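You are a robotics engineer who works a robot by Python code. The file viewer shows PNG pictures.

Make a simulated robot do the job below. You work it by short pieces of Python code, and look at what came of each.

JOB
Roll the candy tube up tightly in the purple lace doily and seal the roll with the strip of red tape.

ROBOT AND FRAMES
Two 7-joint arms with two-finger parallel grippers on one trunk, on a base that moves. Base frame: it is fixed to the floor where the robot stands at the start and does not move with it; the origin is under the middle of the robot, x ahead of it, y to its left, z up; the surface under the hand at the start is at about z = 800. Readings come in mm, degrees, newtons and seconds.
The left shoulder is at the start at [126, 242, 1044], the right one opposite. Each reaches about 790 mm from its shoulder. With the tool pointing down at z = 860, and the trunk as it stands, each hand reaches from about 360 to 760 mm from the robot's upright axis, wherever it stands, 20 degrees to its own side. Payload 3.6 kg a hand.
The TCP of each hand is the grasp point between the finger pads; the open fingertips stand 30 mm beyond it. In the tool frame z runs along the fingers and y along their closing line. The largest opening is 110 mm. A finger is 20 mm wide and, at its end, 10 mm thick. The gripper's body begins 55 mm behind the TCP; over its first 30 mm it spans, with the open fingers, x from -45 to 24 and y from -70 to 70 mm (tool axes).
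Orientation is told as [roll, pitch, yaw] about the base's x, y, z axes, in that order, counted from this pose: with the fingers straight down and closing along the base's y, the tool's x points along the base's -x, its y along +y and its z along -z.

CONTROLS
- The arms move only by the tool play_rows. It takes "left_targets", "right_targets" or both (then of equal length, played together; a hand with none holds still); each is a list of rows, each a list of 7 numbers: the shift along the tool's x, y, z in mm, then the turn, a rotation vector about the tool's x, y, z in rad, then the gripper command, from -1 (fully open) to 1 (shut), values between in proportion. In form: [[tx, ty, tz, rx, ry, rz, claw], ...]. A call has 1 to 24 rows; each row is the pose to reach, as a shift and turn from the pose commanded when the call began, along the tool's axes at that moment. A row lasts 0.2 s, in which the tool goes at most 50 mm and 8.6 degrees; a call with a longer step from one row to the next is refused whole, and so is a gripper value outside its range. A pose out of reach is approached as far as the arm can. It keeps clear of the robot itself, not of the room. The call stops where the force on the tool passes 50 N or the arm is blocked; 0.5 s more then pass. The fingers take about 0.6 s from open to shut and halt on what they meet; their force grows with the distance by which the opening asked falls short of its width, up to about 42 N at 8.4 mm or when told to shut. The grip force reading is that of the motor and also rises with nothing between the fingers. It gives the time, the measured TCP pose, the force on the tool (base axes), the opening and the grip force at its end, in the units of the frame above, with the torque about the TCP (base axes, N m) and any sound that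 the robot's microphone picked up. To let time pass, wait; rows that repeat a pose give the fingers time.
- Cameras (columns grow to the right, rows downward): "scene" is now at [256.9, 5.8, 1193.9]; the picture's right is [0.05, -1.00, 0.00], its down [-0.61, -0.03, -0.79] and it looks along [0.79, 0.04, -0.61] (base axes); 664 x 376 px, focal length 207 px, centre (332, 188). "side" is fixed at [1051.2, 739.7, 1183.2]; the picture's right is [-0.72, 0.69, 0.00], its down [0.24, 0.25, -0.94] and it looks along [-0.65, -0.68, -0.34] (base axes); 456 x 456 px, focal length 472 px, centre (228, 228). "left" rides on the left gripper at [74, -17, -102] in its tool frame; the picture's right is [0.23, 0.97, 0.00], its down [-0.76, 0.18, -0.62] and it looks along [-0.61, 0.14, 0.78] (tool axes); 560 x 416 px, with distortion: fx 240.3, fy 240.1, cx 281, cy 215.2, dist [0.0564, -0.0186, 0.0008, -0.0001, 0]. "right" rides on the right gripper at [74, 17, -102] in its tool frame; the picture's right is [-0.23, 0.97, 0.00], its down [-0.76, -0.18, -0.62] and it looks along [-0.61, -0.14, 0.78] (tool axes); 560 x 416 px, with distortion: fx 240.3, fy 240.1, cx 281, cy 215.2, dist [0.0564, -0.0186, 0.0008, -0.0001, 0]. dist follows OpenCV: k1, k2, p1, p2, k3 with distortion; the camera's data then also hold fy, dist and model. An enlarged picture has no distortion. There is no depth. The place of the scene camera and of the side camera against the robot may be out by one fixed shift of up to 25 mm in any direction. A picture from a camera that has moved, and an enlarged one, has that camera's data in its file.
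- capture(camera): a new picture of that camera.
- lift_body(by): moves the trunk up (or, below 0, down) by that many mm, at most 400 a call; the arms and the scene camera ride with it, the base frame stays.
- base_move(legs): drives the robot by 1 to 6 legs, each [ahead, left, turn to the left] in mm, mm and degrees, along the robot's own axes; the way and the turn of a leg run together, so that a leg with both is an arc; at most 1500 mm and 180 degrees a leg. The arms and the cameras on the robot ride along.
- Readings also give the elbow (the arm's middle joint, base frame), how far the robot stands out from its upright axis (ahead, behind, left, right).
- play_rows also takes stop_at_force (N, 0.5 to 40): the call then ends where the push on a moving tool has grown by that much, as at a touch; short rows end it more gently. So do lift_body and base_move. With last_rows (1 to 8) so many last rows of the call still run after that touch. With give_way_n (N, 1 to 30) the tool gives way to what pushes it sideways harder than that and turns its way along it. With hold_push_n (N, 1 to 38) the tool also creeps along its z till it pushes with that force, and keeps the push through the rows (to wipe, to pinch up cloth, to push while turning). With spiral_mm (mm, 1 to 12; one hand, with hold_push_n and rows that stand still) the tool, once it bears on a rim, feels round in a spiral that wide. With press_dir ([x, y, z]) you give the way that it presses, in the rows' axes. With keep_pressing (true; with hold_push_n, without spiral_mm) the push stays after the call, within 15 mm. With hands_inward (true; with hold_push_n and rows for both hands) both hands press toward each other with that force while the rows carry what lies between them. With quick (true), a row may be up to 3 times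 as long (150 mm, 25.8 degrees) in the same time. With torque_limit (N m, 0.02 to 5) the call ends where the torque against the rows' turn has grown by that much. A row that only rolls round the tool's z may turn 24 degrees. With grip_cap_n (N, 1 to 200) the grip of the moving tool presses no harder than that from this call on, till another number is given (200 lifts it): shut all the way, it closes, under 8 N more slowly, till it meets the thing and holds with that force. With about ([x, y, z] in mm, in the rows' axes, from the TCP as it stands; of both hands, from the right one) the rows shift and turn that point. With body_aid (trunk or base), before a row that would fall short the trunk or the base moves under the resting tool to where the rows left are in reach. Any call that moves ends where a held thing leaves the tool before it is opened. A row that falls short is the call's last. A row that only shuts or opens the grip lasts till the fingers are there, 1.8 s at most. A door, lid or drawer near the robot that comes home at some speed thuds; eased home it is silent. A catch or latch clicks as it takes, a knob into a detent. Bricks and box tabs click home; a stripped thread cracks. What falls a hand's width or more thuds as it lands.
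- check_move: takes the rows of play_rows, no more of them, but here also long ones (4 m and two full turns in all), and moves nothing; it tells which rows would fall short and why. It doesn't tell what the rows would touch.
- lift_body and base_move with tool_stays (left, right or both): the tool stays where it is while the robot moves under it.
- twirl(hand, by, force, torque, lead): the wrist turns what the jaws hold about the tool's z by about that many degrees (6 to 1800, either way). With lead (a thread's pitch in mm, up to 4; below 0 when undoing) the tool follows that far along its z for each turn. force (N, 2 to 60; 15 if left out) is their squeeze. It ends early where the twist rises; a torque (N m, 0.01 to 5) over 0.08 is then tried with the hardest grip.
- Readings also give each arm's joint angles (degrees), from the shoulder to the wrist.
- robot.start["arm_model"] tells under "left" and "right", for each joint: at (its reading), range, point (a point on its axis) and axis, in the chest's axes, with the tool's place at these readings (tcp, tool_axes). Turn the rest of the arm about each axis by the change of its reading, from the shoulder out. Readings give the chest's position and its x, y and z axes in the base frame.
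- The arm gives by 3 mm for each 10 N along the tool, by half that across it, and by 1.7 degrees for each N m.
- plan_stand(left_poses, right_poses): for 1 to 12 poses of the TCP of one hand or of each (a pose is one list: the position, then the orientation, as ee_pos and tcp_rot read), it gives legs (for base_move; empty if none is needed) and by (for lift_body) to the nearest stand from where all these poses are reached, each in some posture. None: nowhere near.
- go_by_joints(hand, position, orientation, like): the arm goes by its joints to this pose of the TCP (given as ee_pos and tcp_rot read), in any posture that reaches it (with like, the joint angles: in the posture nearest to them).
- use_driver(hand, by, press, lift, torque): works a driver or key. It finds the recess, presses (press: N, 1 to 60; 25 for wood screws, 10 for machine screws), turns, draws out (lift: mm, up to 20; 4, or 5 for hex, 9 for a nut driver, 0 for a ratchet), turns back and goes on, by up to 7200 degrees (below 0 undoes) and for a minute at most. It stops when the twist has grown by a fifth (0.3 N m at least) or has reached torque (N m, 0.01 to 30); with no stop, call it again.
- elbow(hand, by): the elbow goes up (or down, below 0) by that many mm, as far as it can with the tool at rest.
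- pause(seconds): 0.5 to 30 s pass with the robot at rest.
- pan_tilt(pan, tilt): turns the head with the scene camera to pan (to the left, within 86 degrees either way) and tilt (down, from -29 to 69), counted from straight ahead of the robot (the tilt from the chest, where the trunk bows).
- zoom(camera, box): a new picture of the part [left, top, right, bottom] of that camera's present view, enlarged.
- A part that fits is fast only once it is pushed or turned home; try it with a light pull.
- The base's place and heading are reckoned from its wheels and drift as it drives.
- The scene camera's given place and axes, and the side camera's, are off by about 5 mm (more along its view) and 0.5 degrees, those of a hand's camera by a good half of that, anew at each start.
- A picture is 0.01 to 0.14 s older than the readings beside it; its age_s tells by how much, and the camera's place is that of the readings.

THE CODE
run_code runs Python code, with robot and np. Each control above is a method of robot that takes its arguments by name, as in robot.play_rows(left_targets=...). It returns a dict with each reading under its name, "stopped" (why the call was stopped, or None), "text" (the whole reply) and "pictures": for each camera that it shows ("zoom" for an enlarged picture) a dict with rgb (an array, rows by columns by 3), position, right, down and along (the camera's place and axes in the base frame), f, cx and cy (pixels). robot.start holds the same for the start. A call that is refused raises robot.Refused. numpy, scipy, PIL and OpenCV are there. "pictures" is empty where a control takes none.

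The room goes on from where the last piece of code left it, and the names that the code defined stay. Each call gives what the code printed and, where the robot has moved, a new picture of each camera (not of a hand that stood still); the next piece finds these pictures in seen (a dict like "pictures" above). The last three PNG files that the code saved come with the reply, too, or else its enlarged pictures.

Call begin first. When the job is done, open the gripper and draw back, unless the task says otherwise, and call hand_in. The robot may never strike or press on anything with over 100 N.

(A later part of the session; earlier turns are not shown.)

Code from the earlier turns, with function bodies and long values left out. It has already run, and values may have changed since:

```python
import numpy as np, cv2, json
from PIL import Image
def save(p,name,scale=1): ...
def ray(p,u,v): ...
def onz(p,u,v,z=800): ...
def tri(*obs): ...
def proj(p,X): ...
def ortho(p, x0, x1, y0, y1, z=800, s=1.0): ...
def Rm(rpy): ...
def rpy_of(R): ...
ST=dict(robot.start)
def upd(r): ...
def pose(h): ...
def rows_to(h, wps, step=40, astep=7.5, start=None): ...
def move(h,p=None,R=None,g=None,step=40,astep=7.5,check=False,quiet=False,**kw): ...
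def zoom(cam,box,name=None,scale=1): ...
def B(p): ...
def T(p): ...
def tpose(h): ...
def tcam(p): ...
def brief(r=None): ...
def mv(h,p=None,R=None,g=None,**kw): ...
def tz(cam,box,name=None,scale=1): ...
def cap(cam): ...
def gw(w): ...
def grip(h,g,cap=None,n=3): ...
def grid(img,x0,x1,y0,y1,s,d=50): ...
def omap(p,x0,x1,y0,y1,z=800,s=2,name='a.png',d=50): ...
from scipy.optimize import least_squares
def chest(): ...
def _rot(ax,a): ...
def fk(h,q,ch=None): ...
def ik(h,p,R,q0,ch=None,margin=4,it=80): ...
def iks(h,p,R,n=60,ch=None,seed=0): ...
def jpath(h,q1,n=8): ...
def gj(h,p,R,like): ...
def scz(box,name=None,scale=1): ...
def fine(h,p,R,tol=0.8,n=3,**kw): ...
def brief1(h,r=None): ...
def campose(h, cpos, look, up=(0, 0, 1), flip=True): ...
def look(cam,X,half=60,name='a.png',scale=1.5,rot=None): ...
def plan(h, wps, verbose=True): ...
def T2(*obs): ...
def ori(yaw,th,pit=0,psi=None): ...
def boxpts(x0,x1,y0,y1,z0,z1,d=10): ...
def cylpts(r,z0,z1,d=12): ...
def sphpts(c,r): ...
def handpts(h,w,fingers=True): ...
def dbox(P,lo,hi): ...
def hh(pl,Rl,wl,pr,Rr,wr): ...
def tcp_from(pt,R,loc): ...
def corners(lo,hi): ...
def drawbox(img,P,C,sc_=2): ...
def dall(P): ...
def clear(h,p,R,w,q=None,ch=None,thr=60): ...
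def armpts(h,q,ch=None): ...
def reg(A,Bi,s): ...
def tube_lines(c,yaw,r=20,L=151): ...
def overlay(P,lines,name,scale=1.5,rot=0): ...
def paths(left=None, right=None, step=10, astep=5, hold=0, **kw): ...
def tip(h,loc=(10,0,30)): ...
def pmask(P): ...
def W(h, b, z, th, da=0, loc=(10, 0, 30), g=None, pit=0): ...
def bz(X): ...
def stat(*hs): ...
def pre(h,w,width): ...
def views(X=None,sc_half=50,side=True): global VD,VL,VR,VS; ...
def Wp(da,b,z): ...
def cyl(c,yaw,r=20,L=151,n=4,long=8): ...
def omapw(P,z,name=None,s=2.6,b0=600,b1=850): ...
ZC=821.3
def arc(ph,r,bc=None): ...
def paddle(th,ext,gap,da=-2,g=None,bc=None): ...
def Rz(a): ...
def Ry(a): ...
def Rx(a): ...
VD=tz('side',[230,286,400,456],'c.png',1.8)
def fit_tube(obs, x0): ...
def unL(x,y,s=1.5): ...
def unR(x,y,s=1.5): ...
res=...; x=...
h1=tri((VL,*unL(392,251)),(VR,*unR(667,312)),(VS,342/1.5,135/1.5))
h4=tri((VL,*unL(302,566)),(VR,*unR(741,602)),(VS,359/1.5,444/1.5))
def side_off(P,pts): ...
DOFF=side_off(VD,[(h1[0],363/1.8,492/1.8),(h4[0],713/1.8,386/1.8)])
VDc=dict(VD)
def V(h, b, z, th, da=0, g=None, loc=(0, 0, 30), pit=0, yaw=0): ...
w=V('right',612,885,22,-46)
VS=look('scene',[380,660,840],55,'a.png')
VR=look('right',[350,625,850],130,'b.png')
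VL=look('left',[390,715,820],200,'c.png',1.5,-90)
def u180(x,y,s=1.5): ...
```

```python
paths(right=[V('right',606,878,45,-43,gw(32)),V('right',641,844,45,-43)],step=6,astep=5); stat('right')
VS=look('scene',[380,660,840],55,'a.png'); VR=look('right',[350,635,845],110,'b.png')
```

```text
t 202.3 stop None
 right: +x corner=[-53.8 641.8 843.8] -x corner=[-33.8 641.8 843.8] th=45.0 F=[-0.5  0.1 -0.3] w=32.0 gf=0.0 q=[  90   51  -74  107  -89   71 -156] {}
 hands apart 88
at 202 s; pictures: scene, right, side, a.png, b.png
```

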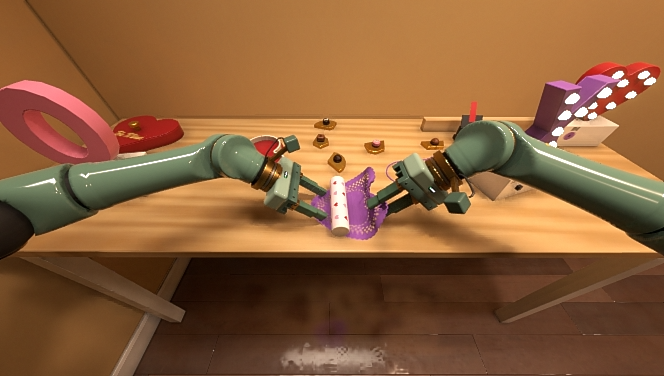

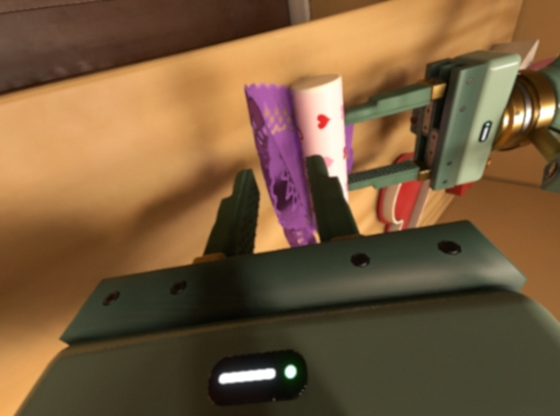

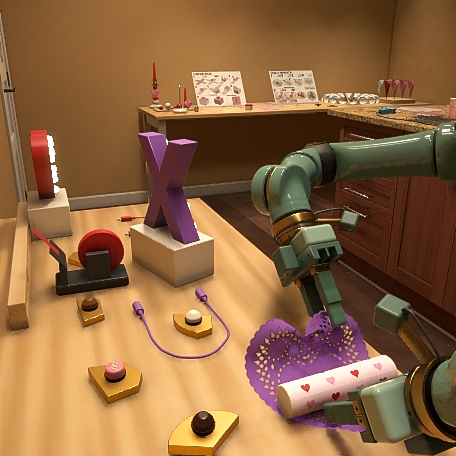

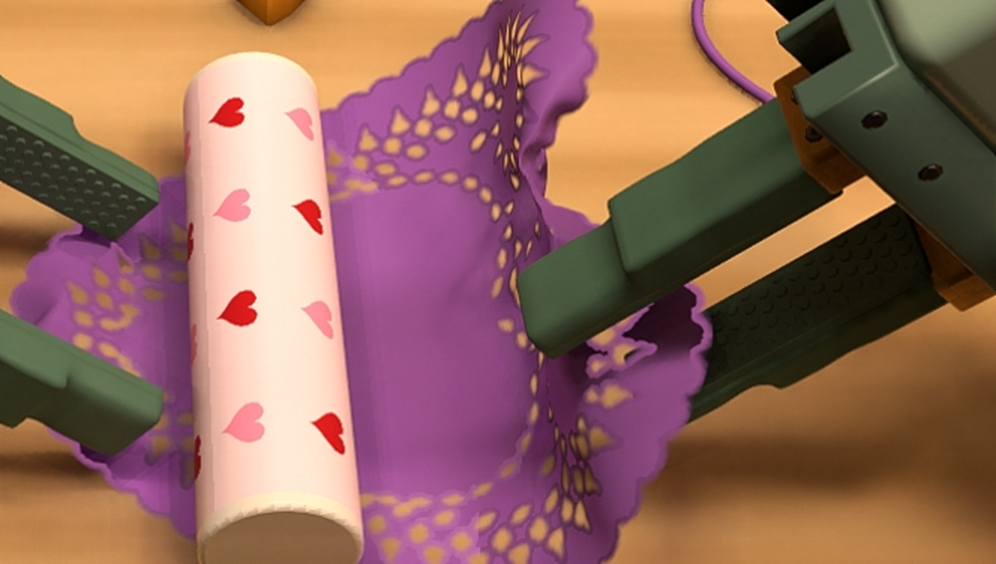

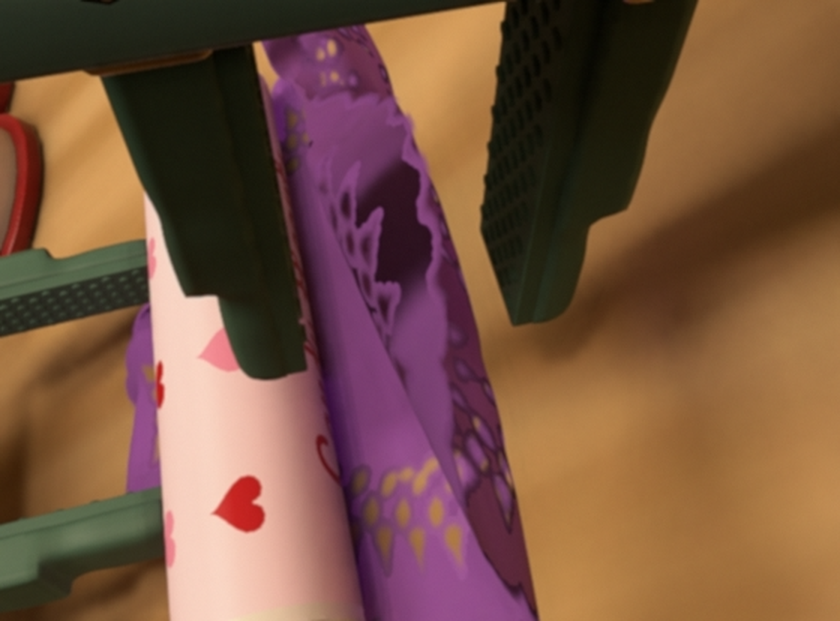

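```python
paths(right=[V('right',642,843,45,-43,1.)],hold=6,grip_cap_n=10); stat('right')
paths(right=[V('right',628,836,28,-43),V('right',616,822,10,-43),V('right',611,810,0,-43)],step=4,astep=4); stat('right')
VS=look('scene',[380,660,825],60,'a.png'); VR=look('right',[350,625,815],130,'b.png'); VD=tz('side',[210,286,400,456],'c.png',1.6)
```

```text
t 204.1 stop None
 right: +x corner=[-51.8 641.6 843.7] -x corner=[-31.8 641.6 843.7] th=45.3 F=[-0.  -0.4 -0.1] w=1.6 gf=24.6 q=[  90   51  -74  106  -89   72 -156] {}
 hands apart 94
t 207.3 stop None
 right: +x corner=[-53.3 610.6 809.1] -x corner=[-33.3 610.6 809.1] th=-0.3 F=[-0.1 -0.6  0.6] w=1.6 gf=24.7 q=[ 114   33  -99  104 -117  100 -142] {}
 hands apart 95
at 207 s; pictures: scene, right, side, a.png, b.png, c.png
```

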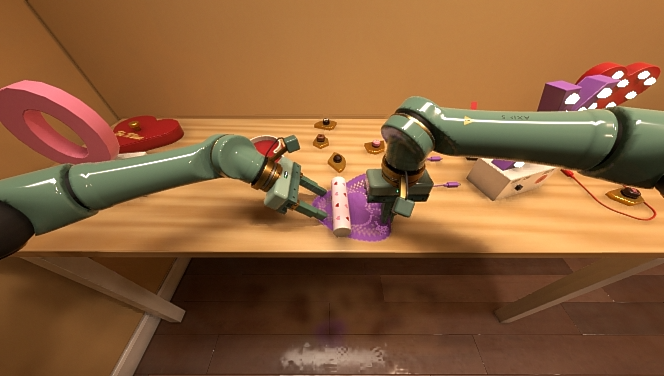

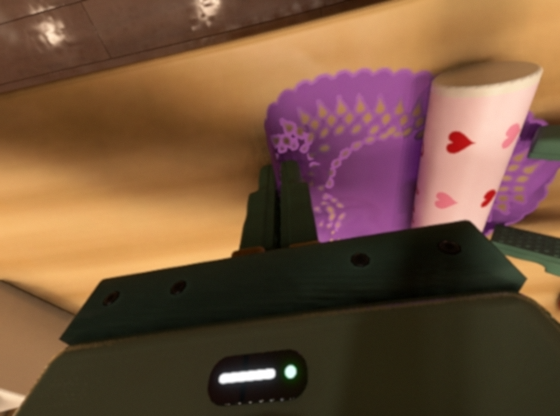

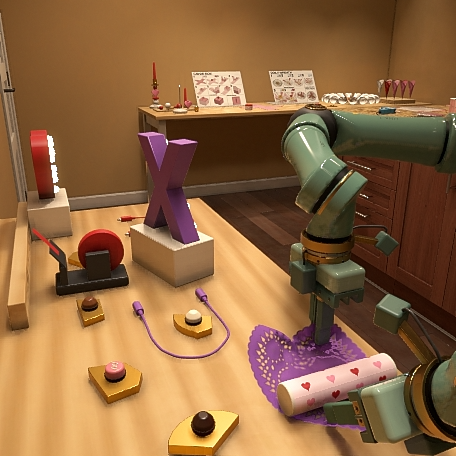

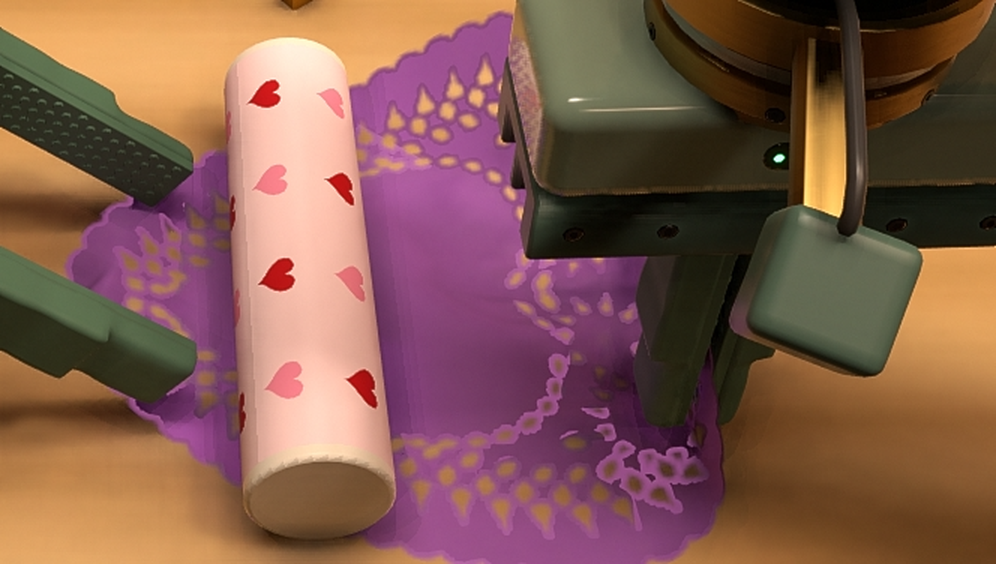

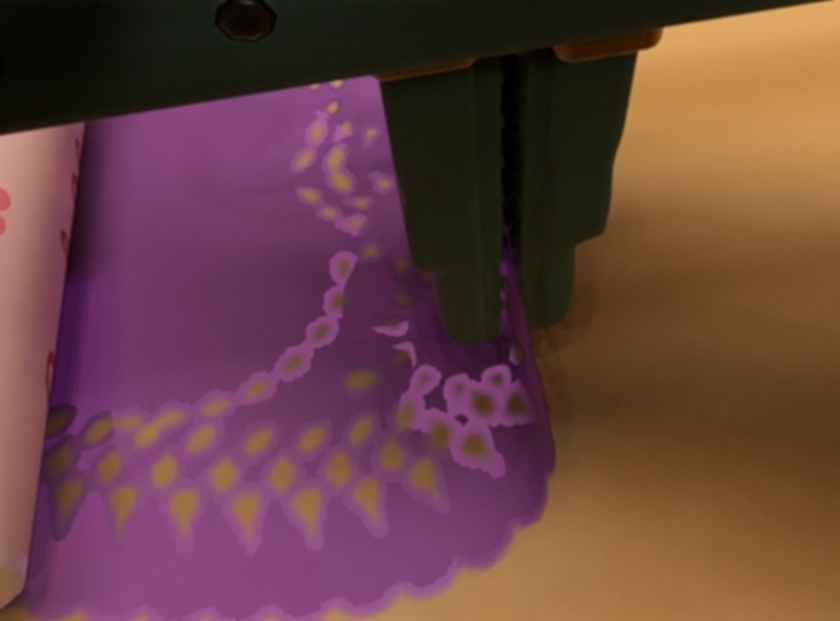

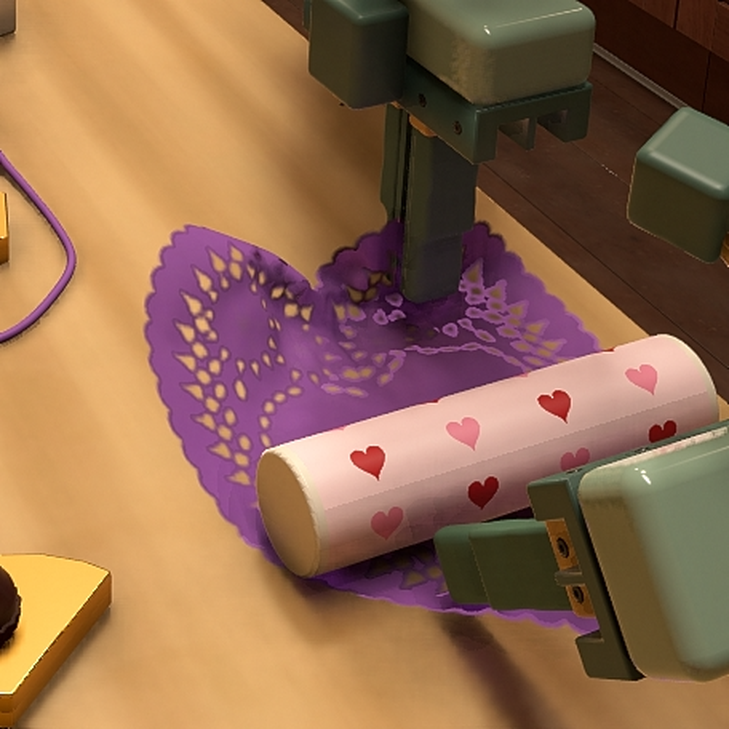

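```python
paths(left=[W('left',750,830,-50,-1)],right=[V('right',613,810,-18,-43)],step=4,astep=4); stat()
paths(right=[V('right',613,802,-18,-43)],step=1.5,stop_at_force=3); stat('right')
robot.pause(seconds=1)
c=bz(tip('right',(0,0,30)))
paths(right=[V('right',c[1],c[2]+6,-15,-43),V('right',c[1],c[2]+6,-15,-43,gw(22))],step=3,hold=2)
paths(right=[V('right',c[1]+8,c[2]+45,-8,-43),V('right',600,890,15,-20)],step=8); stat('right')
VS=look('scene',[380,660,825],60,'a.png'); VR=look('right',[370,625,815],150,'b.png'); VD=tz('side',[210,286,400,456],'c.png',1.6)
```

```text
t 208.8 stop None
 left: +x corner=[ -2.2 751.6 831.3] -x corner=[ -2.1 764.4 815.9] th=-50.2 F=[0.7 0.3 0.8] w=60.3 gf=0.1 q=[ 96  40 -88  98 -81  52 -57] {}
 right: +x corner=[-52.3 612.9 812. ] -x corner=[-32.3 612.9 812.2] th=-18.1 F=[-0.9 -0.  -0.5] w=1.6 gf=24.3 q=[ 120   20 -109   99 -122  111 -142] {}
 hands apart 66
t 210.6 stop stopped in row 7 (right hand): the force on the tool changed by as much as was asked; the commanded pose now lies on the row's line, as far along as the tool got
 right: +x corner=[-53.  614.  805.8] -x corner=[-33.  614.1 805.7] th=-17.9 F=[ 0.2 -0.1  0.1] w=1.6 gf=24.4 q=[ 120   20 -109   99 -122  111 -142] {'tab': 24}
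 hands apart 62
t 216.4 stop None
 right: +x corner=[-28.9 598.7 889.5] -x corner=[ -8.9 598.6 889.6] th=15.2 F=[0.4 0.1 0.1] w=21.5 gf=0.1 q=[ 116   42  -90  100 -104   98 -154] {}
 hands apart 147
at 216 s; pictures: scene, right, left, side, a.png, b.png, c.png
```

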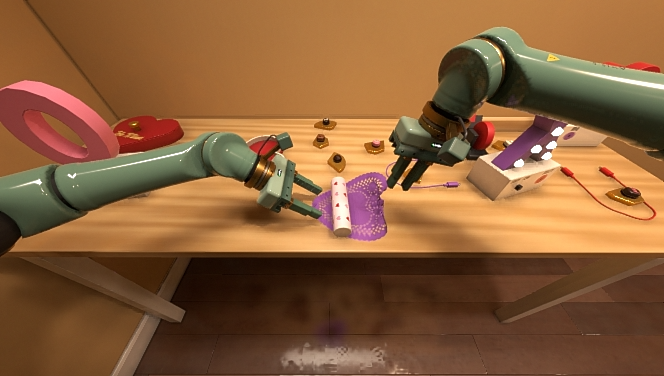

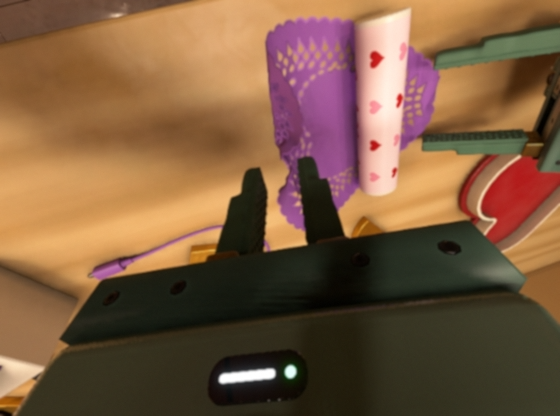

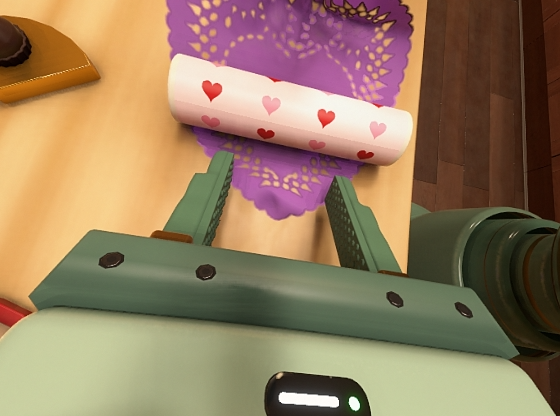

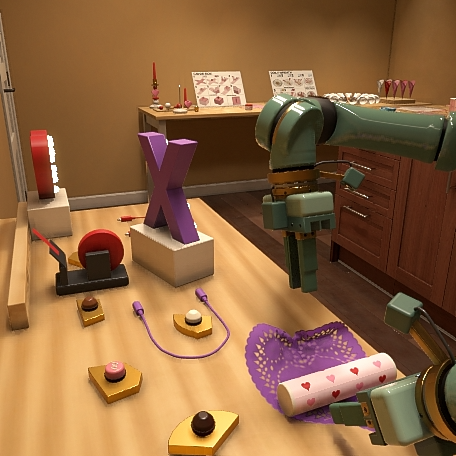

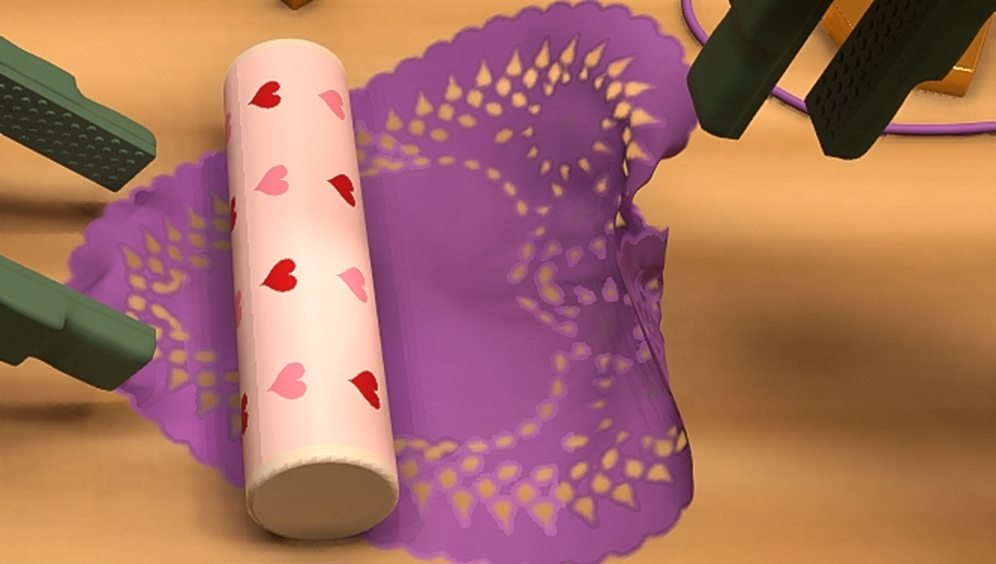

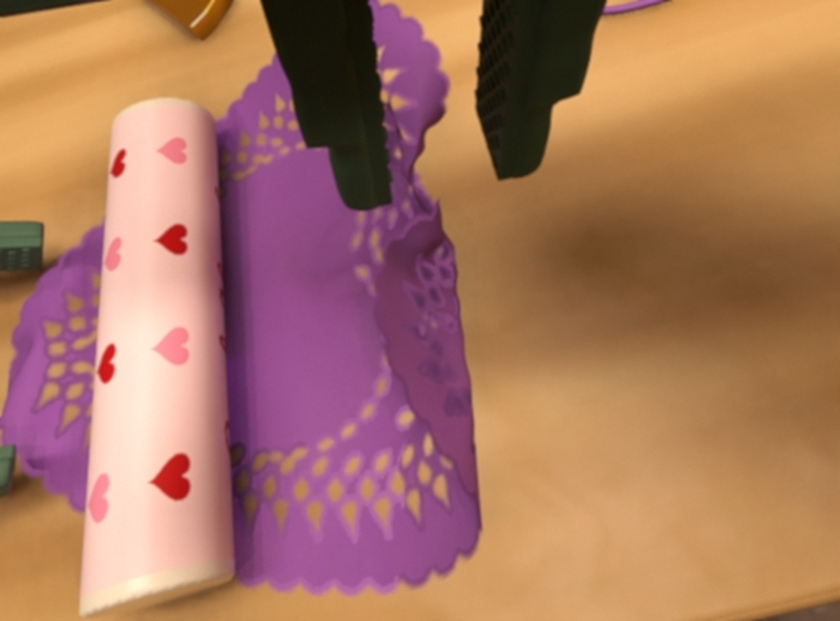

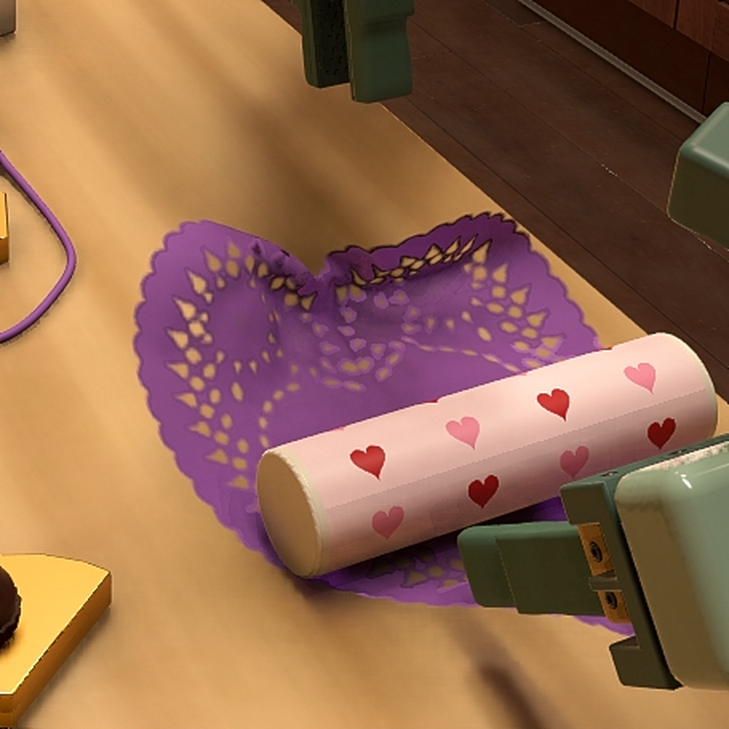

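```python
paths(right=[V('right',585,875,30,44,gw(40))],step=12); stat('right')
VS=look('scene',[430,640,820],35,'a.png'); VR=look('right',[440,615,820],100,'b.png'); VD=tz('side',[235,305,325,395],'c.png',1.6)
```

```text
t 218.0 stop None
 right: +x corner=[ 33.3 585.9 875.1] -x corner=[ 53.3 585.8 875.1] th=30.2 F=[-0.4  0.4 -1.1] w=39.6 gf=0.0 q=[ 107   42  -85   82  -94   91 -170] {}
 hands apart 152
at 218 s; pictures: scene, right, side, a.png, b.png, c.png
```

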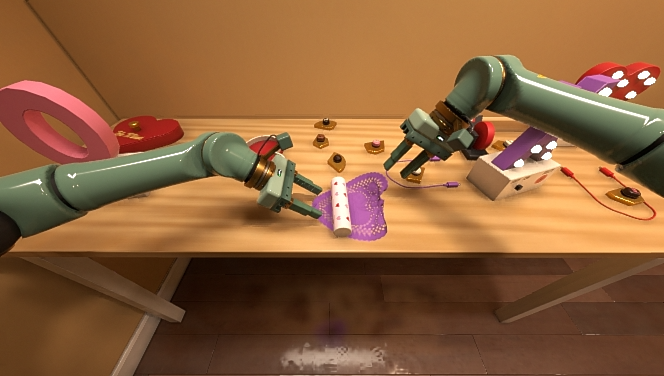

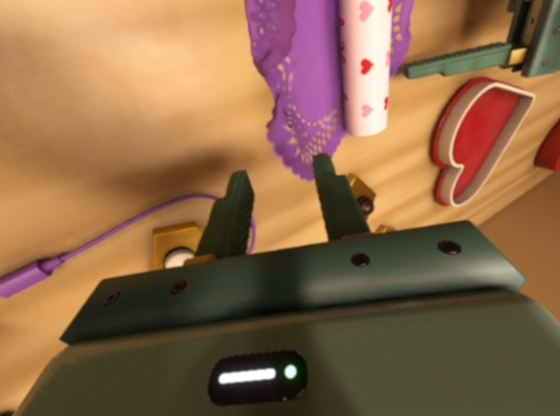

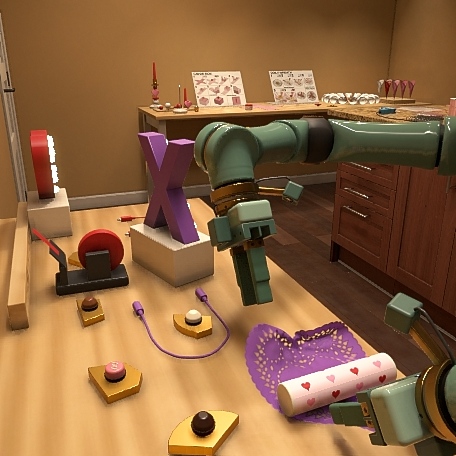

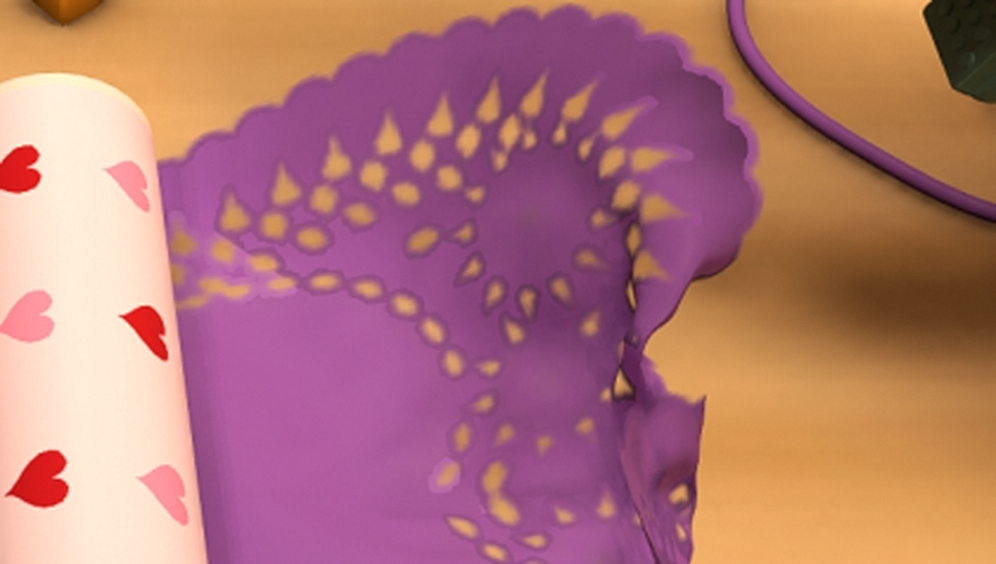

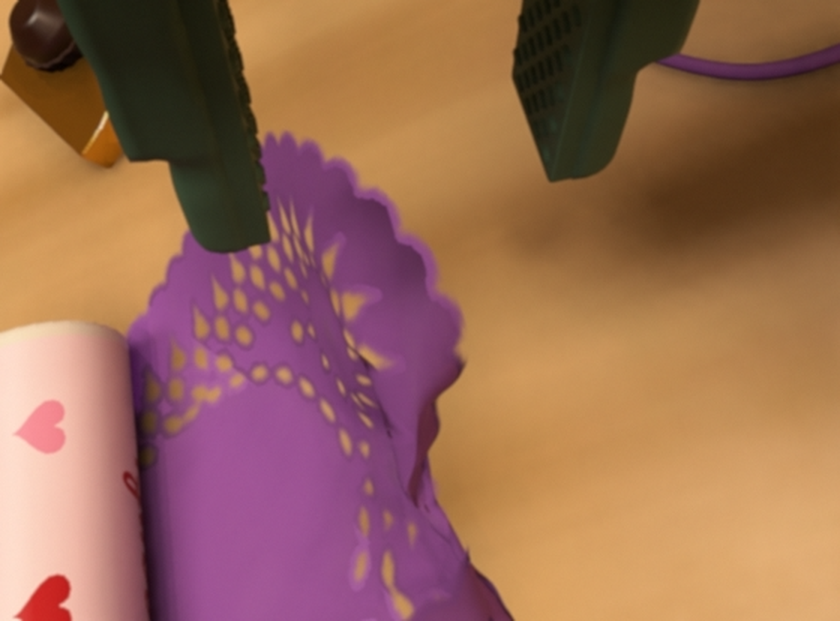

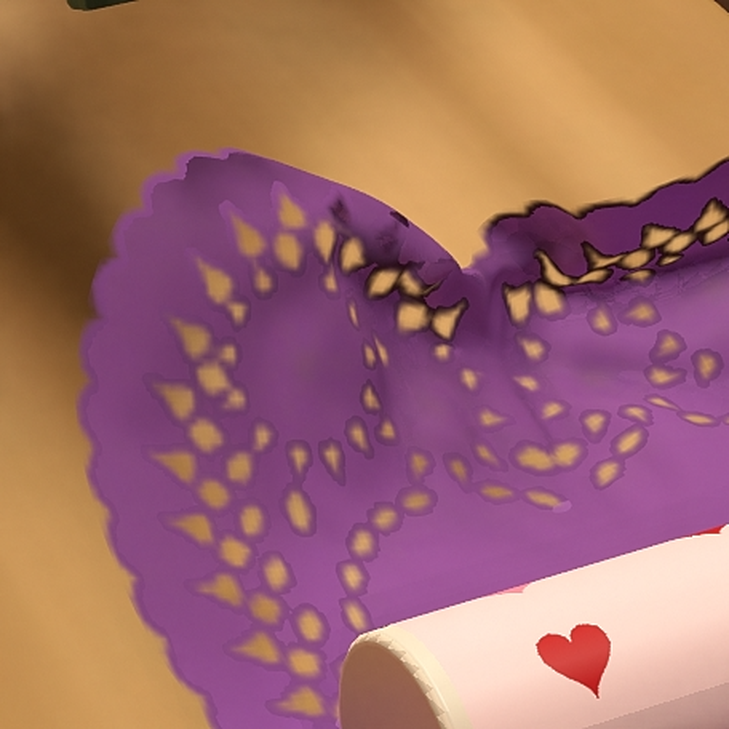

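```python
for n,a_,b_ in(('A',(690,155),(381,291)),('B',(684,216),(395,364)),('C',(655,101),(344,236)),('edge',(760,195),(461,330)),('edge2',(733,100),(425,245)),('in',(630,195),(352,355))):
    X,e=tri((VS,a_[0]/1.5,a_[1]/1.5),(VR,*u180(*b_))); print(n,bz(X),e)
for th,pit in((45,0),(45,-15),(40,-20)):
    w=V('right',622,826,th,46,pit=0); R=ori(0,th); R=Rz(pit)@R; p=tcp_from(Wp(46,622,826),R,[0,0,30]); q,e=ik('right',p,R,ST['right_joint angles'],margin=1); print(th,pit,q.round(),round(e,3),clear('right',p,R,30,q))
```

```text
A [ 38.8 608.6 842.3] [0.3, 0.3]
B [ 27.6 611.2 838.8] [0.1, 0.1]
C [ 50.4 612.3 844. ] [0.5, 0.5]
edge [ 28.8 598.  840.4] [1.4, 1.4]
edge2 [ 44.4 599.1 845.5] [2.8, 2.8]
in [ 32.3 619.  839.1] [0.3, 0.3]
45 0 [  84.   40.  -62.   82.  -98.   85. -171.] 0.085 {'choc2': 12, 'cable': 10, 'Xlet': 37, 'tab': 22}
45 -15 [  91.   47.  -76.   93.  -91.   65. -149.] 0.0 {'choc2': 39, 'cable': 10, 'Xlet': 56, 'tab': 22}
40 -20 [  94.   46.  -79.   96.  -99.   65. -137.] 0.0 {'choc2': 49, 'cable': 12, 'tab': 25}
at 218 s; pictures: none, as the robot has not moved
```

```python
def V(h,b,z,th,da=0,g=None,loc=(0,0,30),pit=0,yaw=0,turn=0):
    R=Rz(turn)@ori(yaw,th,pit); return (tcp_from(Wp(da,b,z),R,loc),R,g)
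paths(right=[V('right',588,870,45,33,gw(40),turn=-12)],step=8,astep=4)
paths(right=[V('right',621,837.5,45,40,turn=-12)],step=6); stat('right')
VS=look('scene',[430,640,820],35,'a.png'); VR=look('right',[440,615,835],100,'b.png'); VD=tz('side',[225,285,335,395],'c.png',1.6)
```

```text
t 221.3 stop None
 right: +x corner=[ 30.7 622.7 836.6] -x corner=[ 50.2 618.5 836.5] th=44.5 F=[-0.6 -0.   0.5] w=39.6 gf=0.1 q=[  92   47  -76   92  -89   68 -153] {'cable': 13}
 hands apart 111
at 221 s; pictures: scene, right, side, a.png, b.png, c.png
```

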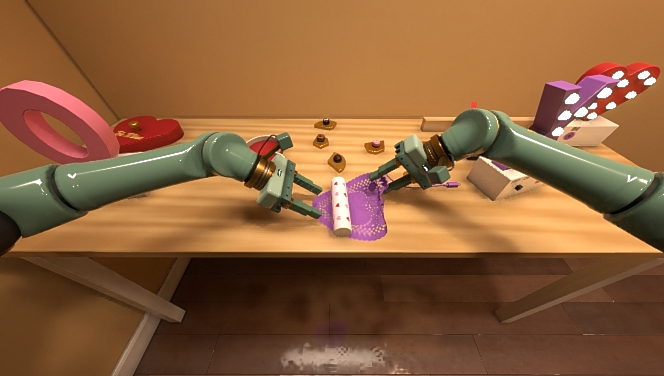

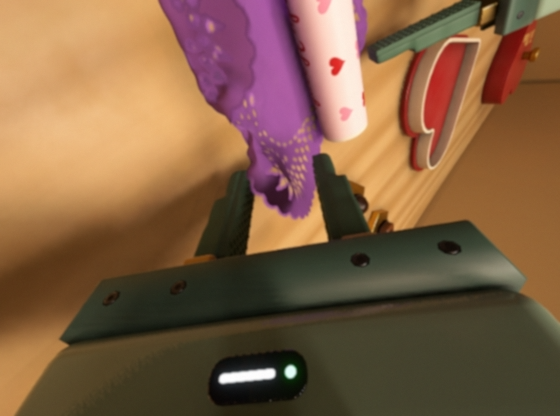

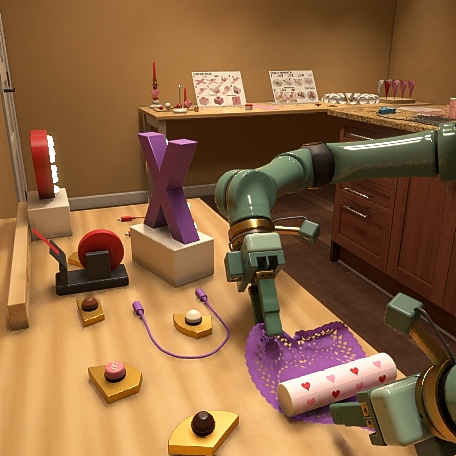

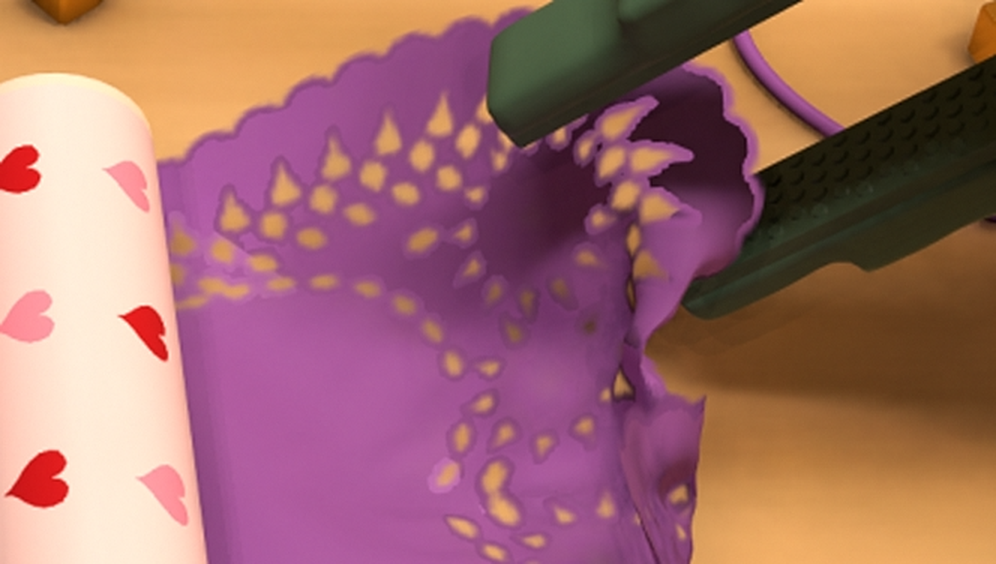

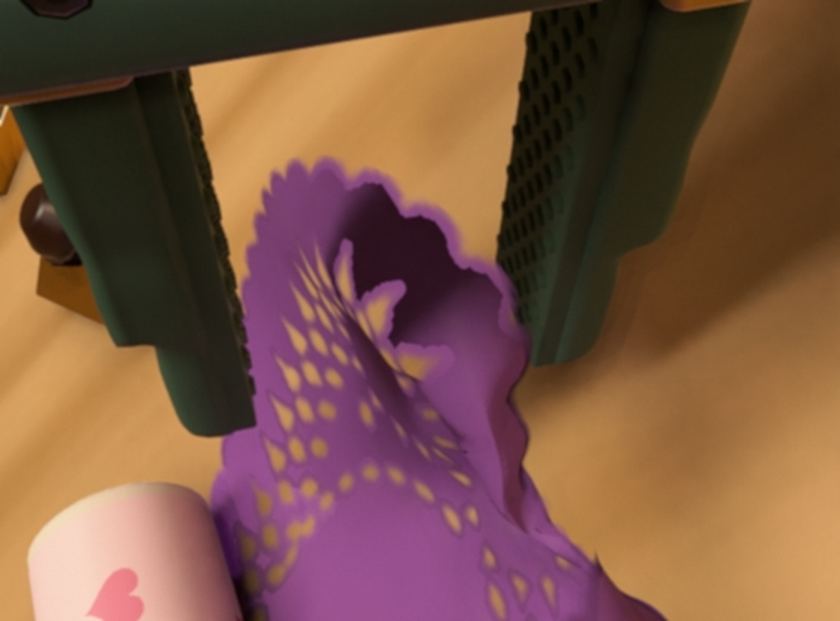

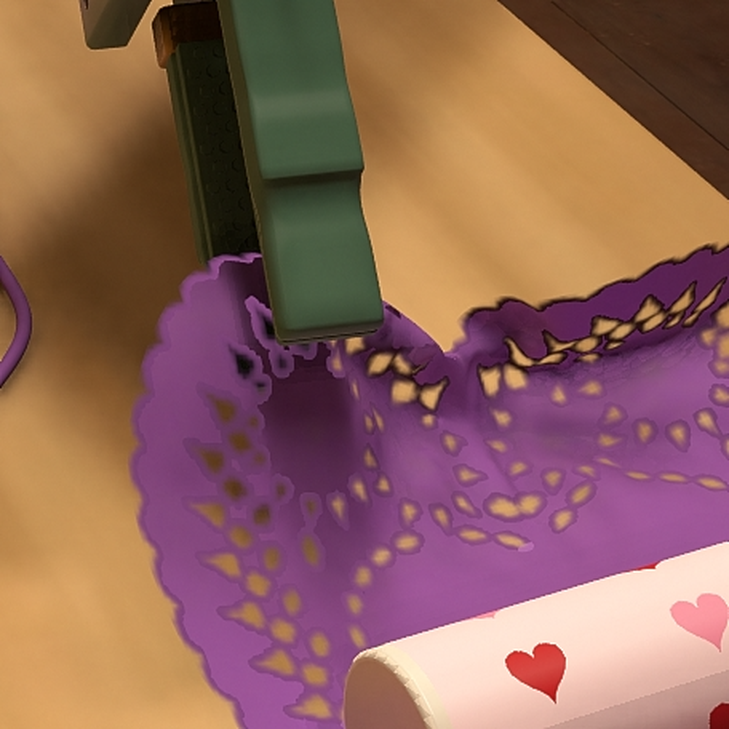

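```python
paths(right=[V('right',621,837,45,40,1.,turn=-12)],hold=6,grip_cap_n=10); stat('right')
paths(right=[V('right',614,832,28,40,turn=-8),V('right',608,821,10,40,turn=-3),V('right',606,811,-8,40)],step=4,astep=4); stat('right')
paths(right=[V('right',606,802,-8,40)],step=1.5,stop_at_force=3); stat('right')
VD=tz('side',[225,285,375,435],'c.png',1.6)
c=bz(tip('right',(0,0,30)))
paths(right=[V('right',c[1],c[2]+6,-8,40),V('right',c[1],c[2]+6,-8,40,gw(22))],step=3,hold=2)
paths(right=[V('right',c[1]+5,c[2]+45,-4,40),V('right',570,885,15,0,gw(60),turn=-10)],step=8); stat('right')
VS=look('scene',[380,660,825],60,'a.png'); VR=look('right',[400,625,815],150,'b.png'); VD=tz('side',[210,286,400,456],'c.png',1.6)
```

```text
t 223.3 stop None
 right: +x corner=[ 29.9 622.8 837. ] -x corner=[ 49.5 618.6 837.1] th=44.6 F=[0.6 0.7 0. ] w=9.1 gf=0.1 q=[  92   47  -76   93  -89   68 -153] {}
 hands apart 120
t 227.1 stop None
 right: +x corner=[ 31.1 606.3 811.4] -x corner=[ 51.1 606.3 811.4] th=-7.8 F=[-0.2  0.   0.5] w=1.7 gf=9.0 q=[ 117   20 -107   79 -114  102 -157] {'cable': 12}
 hands apart 89
t 228.6 stop stopped in row 5 (right hand): the force on the tool changed by as much as was asked; the commanded pose now lies on the row's line, as far along as the tool got
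 right: +x corner=[ 28.5 605.6 806.8] -x corner=[ 48.5 605.6 806.8] th=-7.7 F=[-0.6  0.2  0.4] w=1.7 gf=9.3 q=[ 117   20 -107   79 -115  102 -157] {'cable': 11}
 hands apart 88
t 233.6 stop None
 right: +x corner=[-11.  569.9 884.8] -x corner=[  8.7 566.3 884.9] th=14.9 F=[-0.4  0.7  0.5] w=59.7 gf=0.0 q=[ 118   45  -93   98 -104   95 -148] {}
 hands apart 160
at 234 s; pictures: scene, right, side, a.png, b.png, c.png
```

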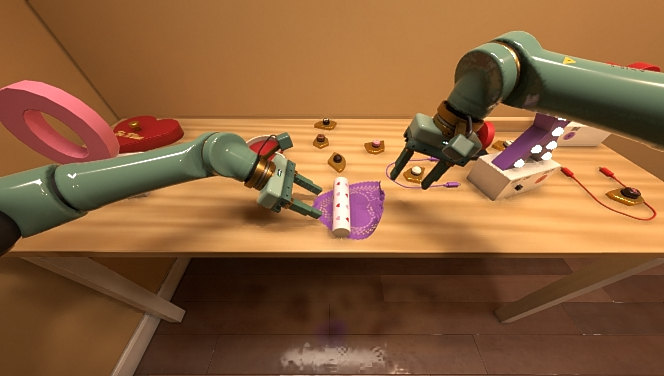

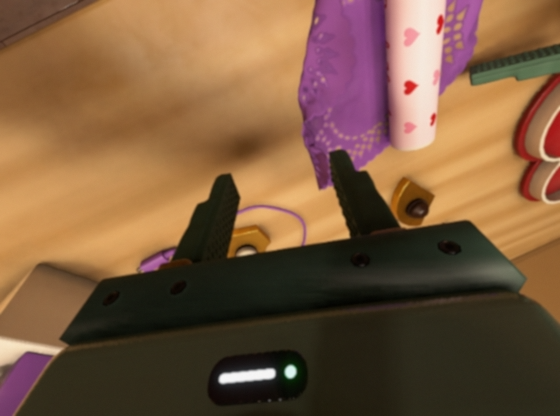

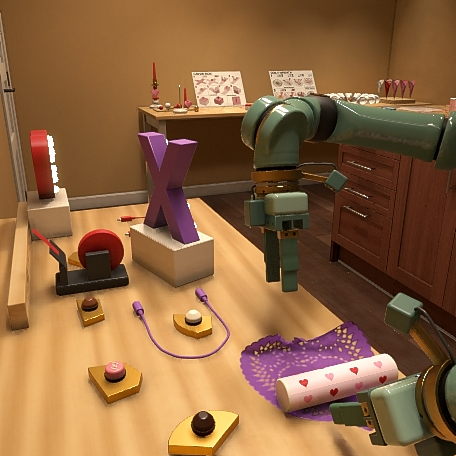

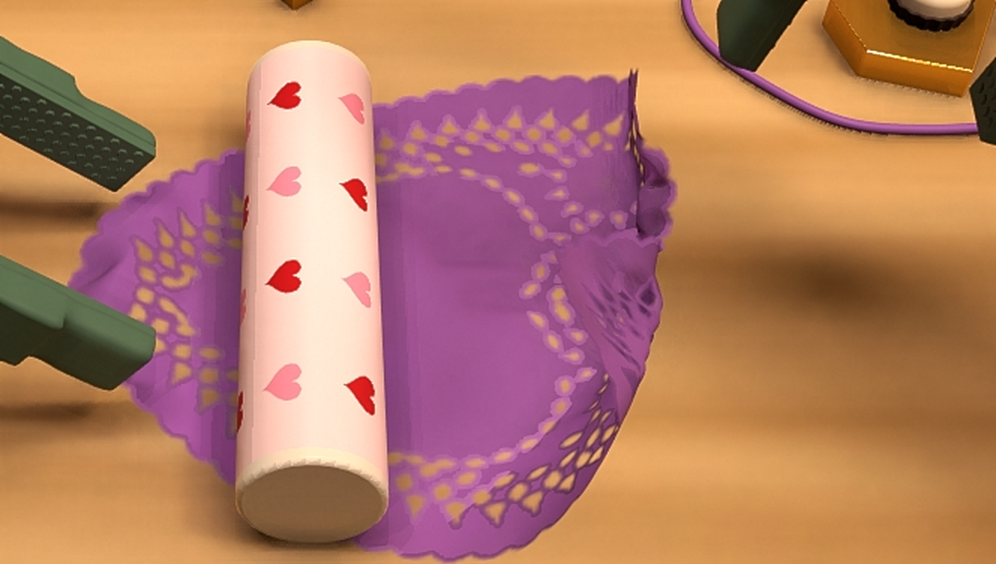

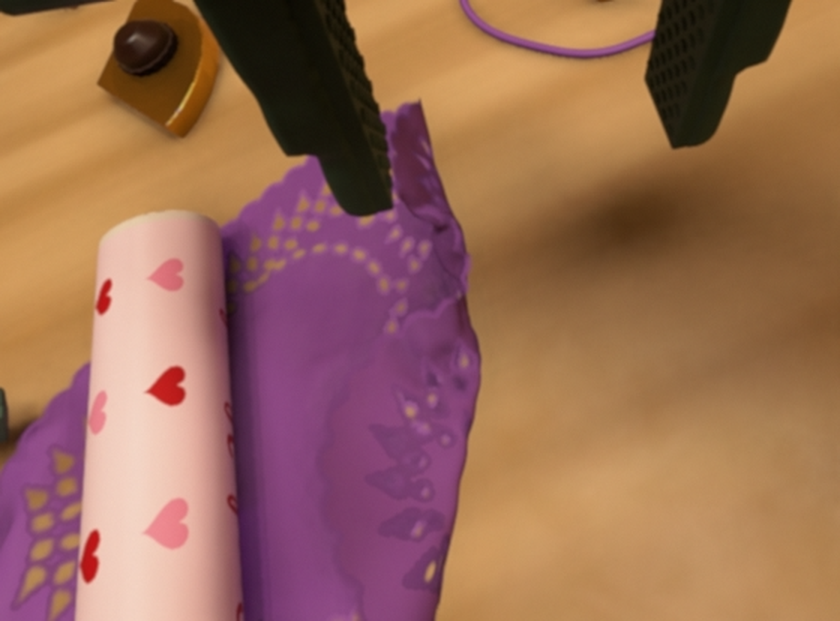

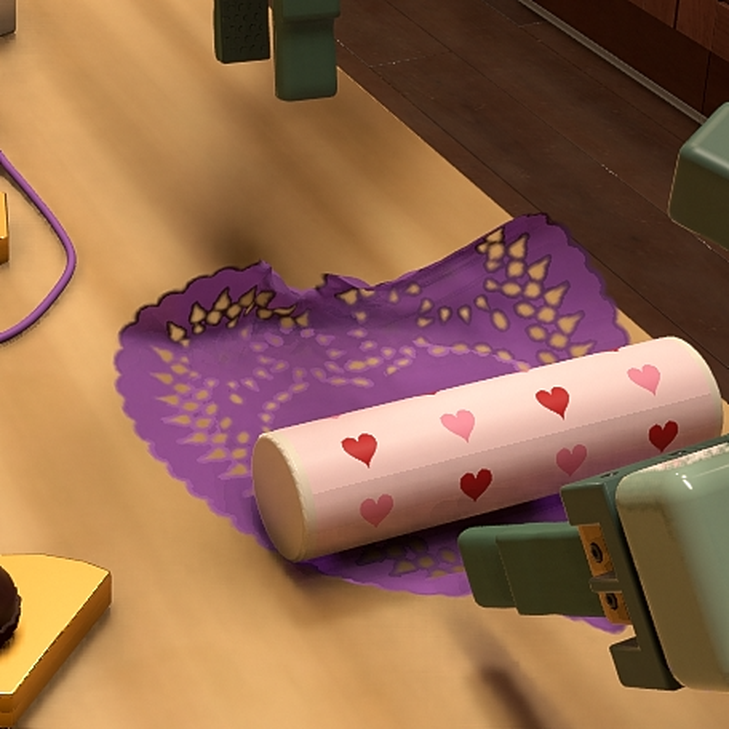

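```python
PSI=0.; A0=391.
paths(right=[W('right',600,890,30,0,g=gw(60)),W('right',610,875,38,0)],left=[W('left',745,835,-45,0)],step=12,astep=7) if False else None
paths(left=[W('left',742,835,-45,0)],step=8)
paths(right=[W('right',600,890,30,0,g=gw(90)),W('right',605,875,38,0)],step=12,astep=7); stat()
PL=cap('left'); PR=cap('right')
Image.fromarray(np.hstack([omapw(P,821.3,None,2.6,575,825) for P in(PL,PR)])).save('b.png')
VS=look('scene',[390,670,820],55,'a.png'); VR=look('right',[390,630,815],130,'c.png',1.5,90)
```

```text
t 237.8 stop None
 left: +x corner=[  0.3 741.  835.5] -x corner=[  0.3 755.1 821.4] th=-44.9 F=[0.5 0.9 0.6] w=60.3 gf=0.0 q=[101  36 -90  96 -84  57 -57] {}
 right: +x corner=[ -0.8 607.3 875. ] -x corner=[ -0.7 591.5 862.7] th=38.0 F=[-0.   1.1 -0.6] w=89.6 gf=0.2 q=[ 99  51 -78 100 -91  81 -69] {}
 hands apart 139
at 238 s; pictures: scene, right, left, side, b.png, a.png, c.png
```

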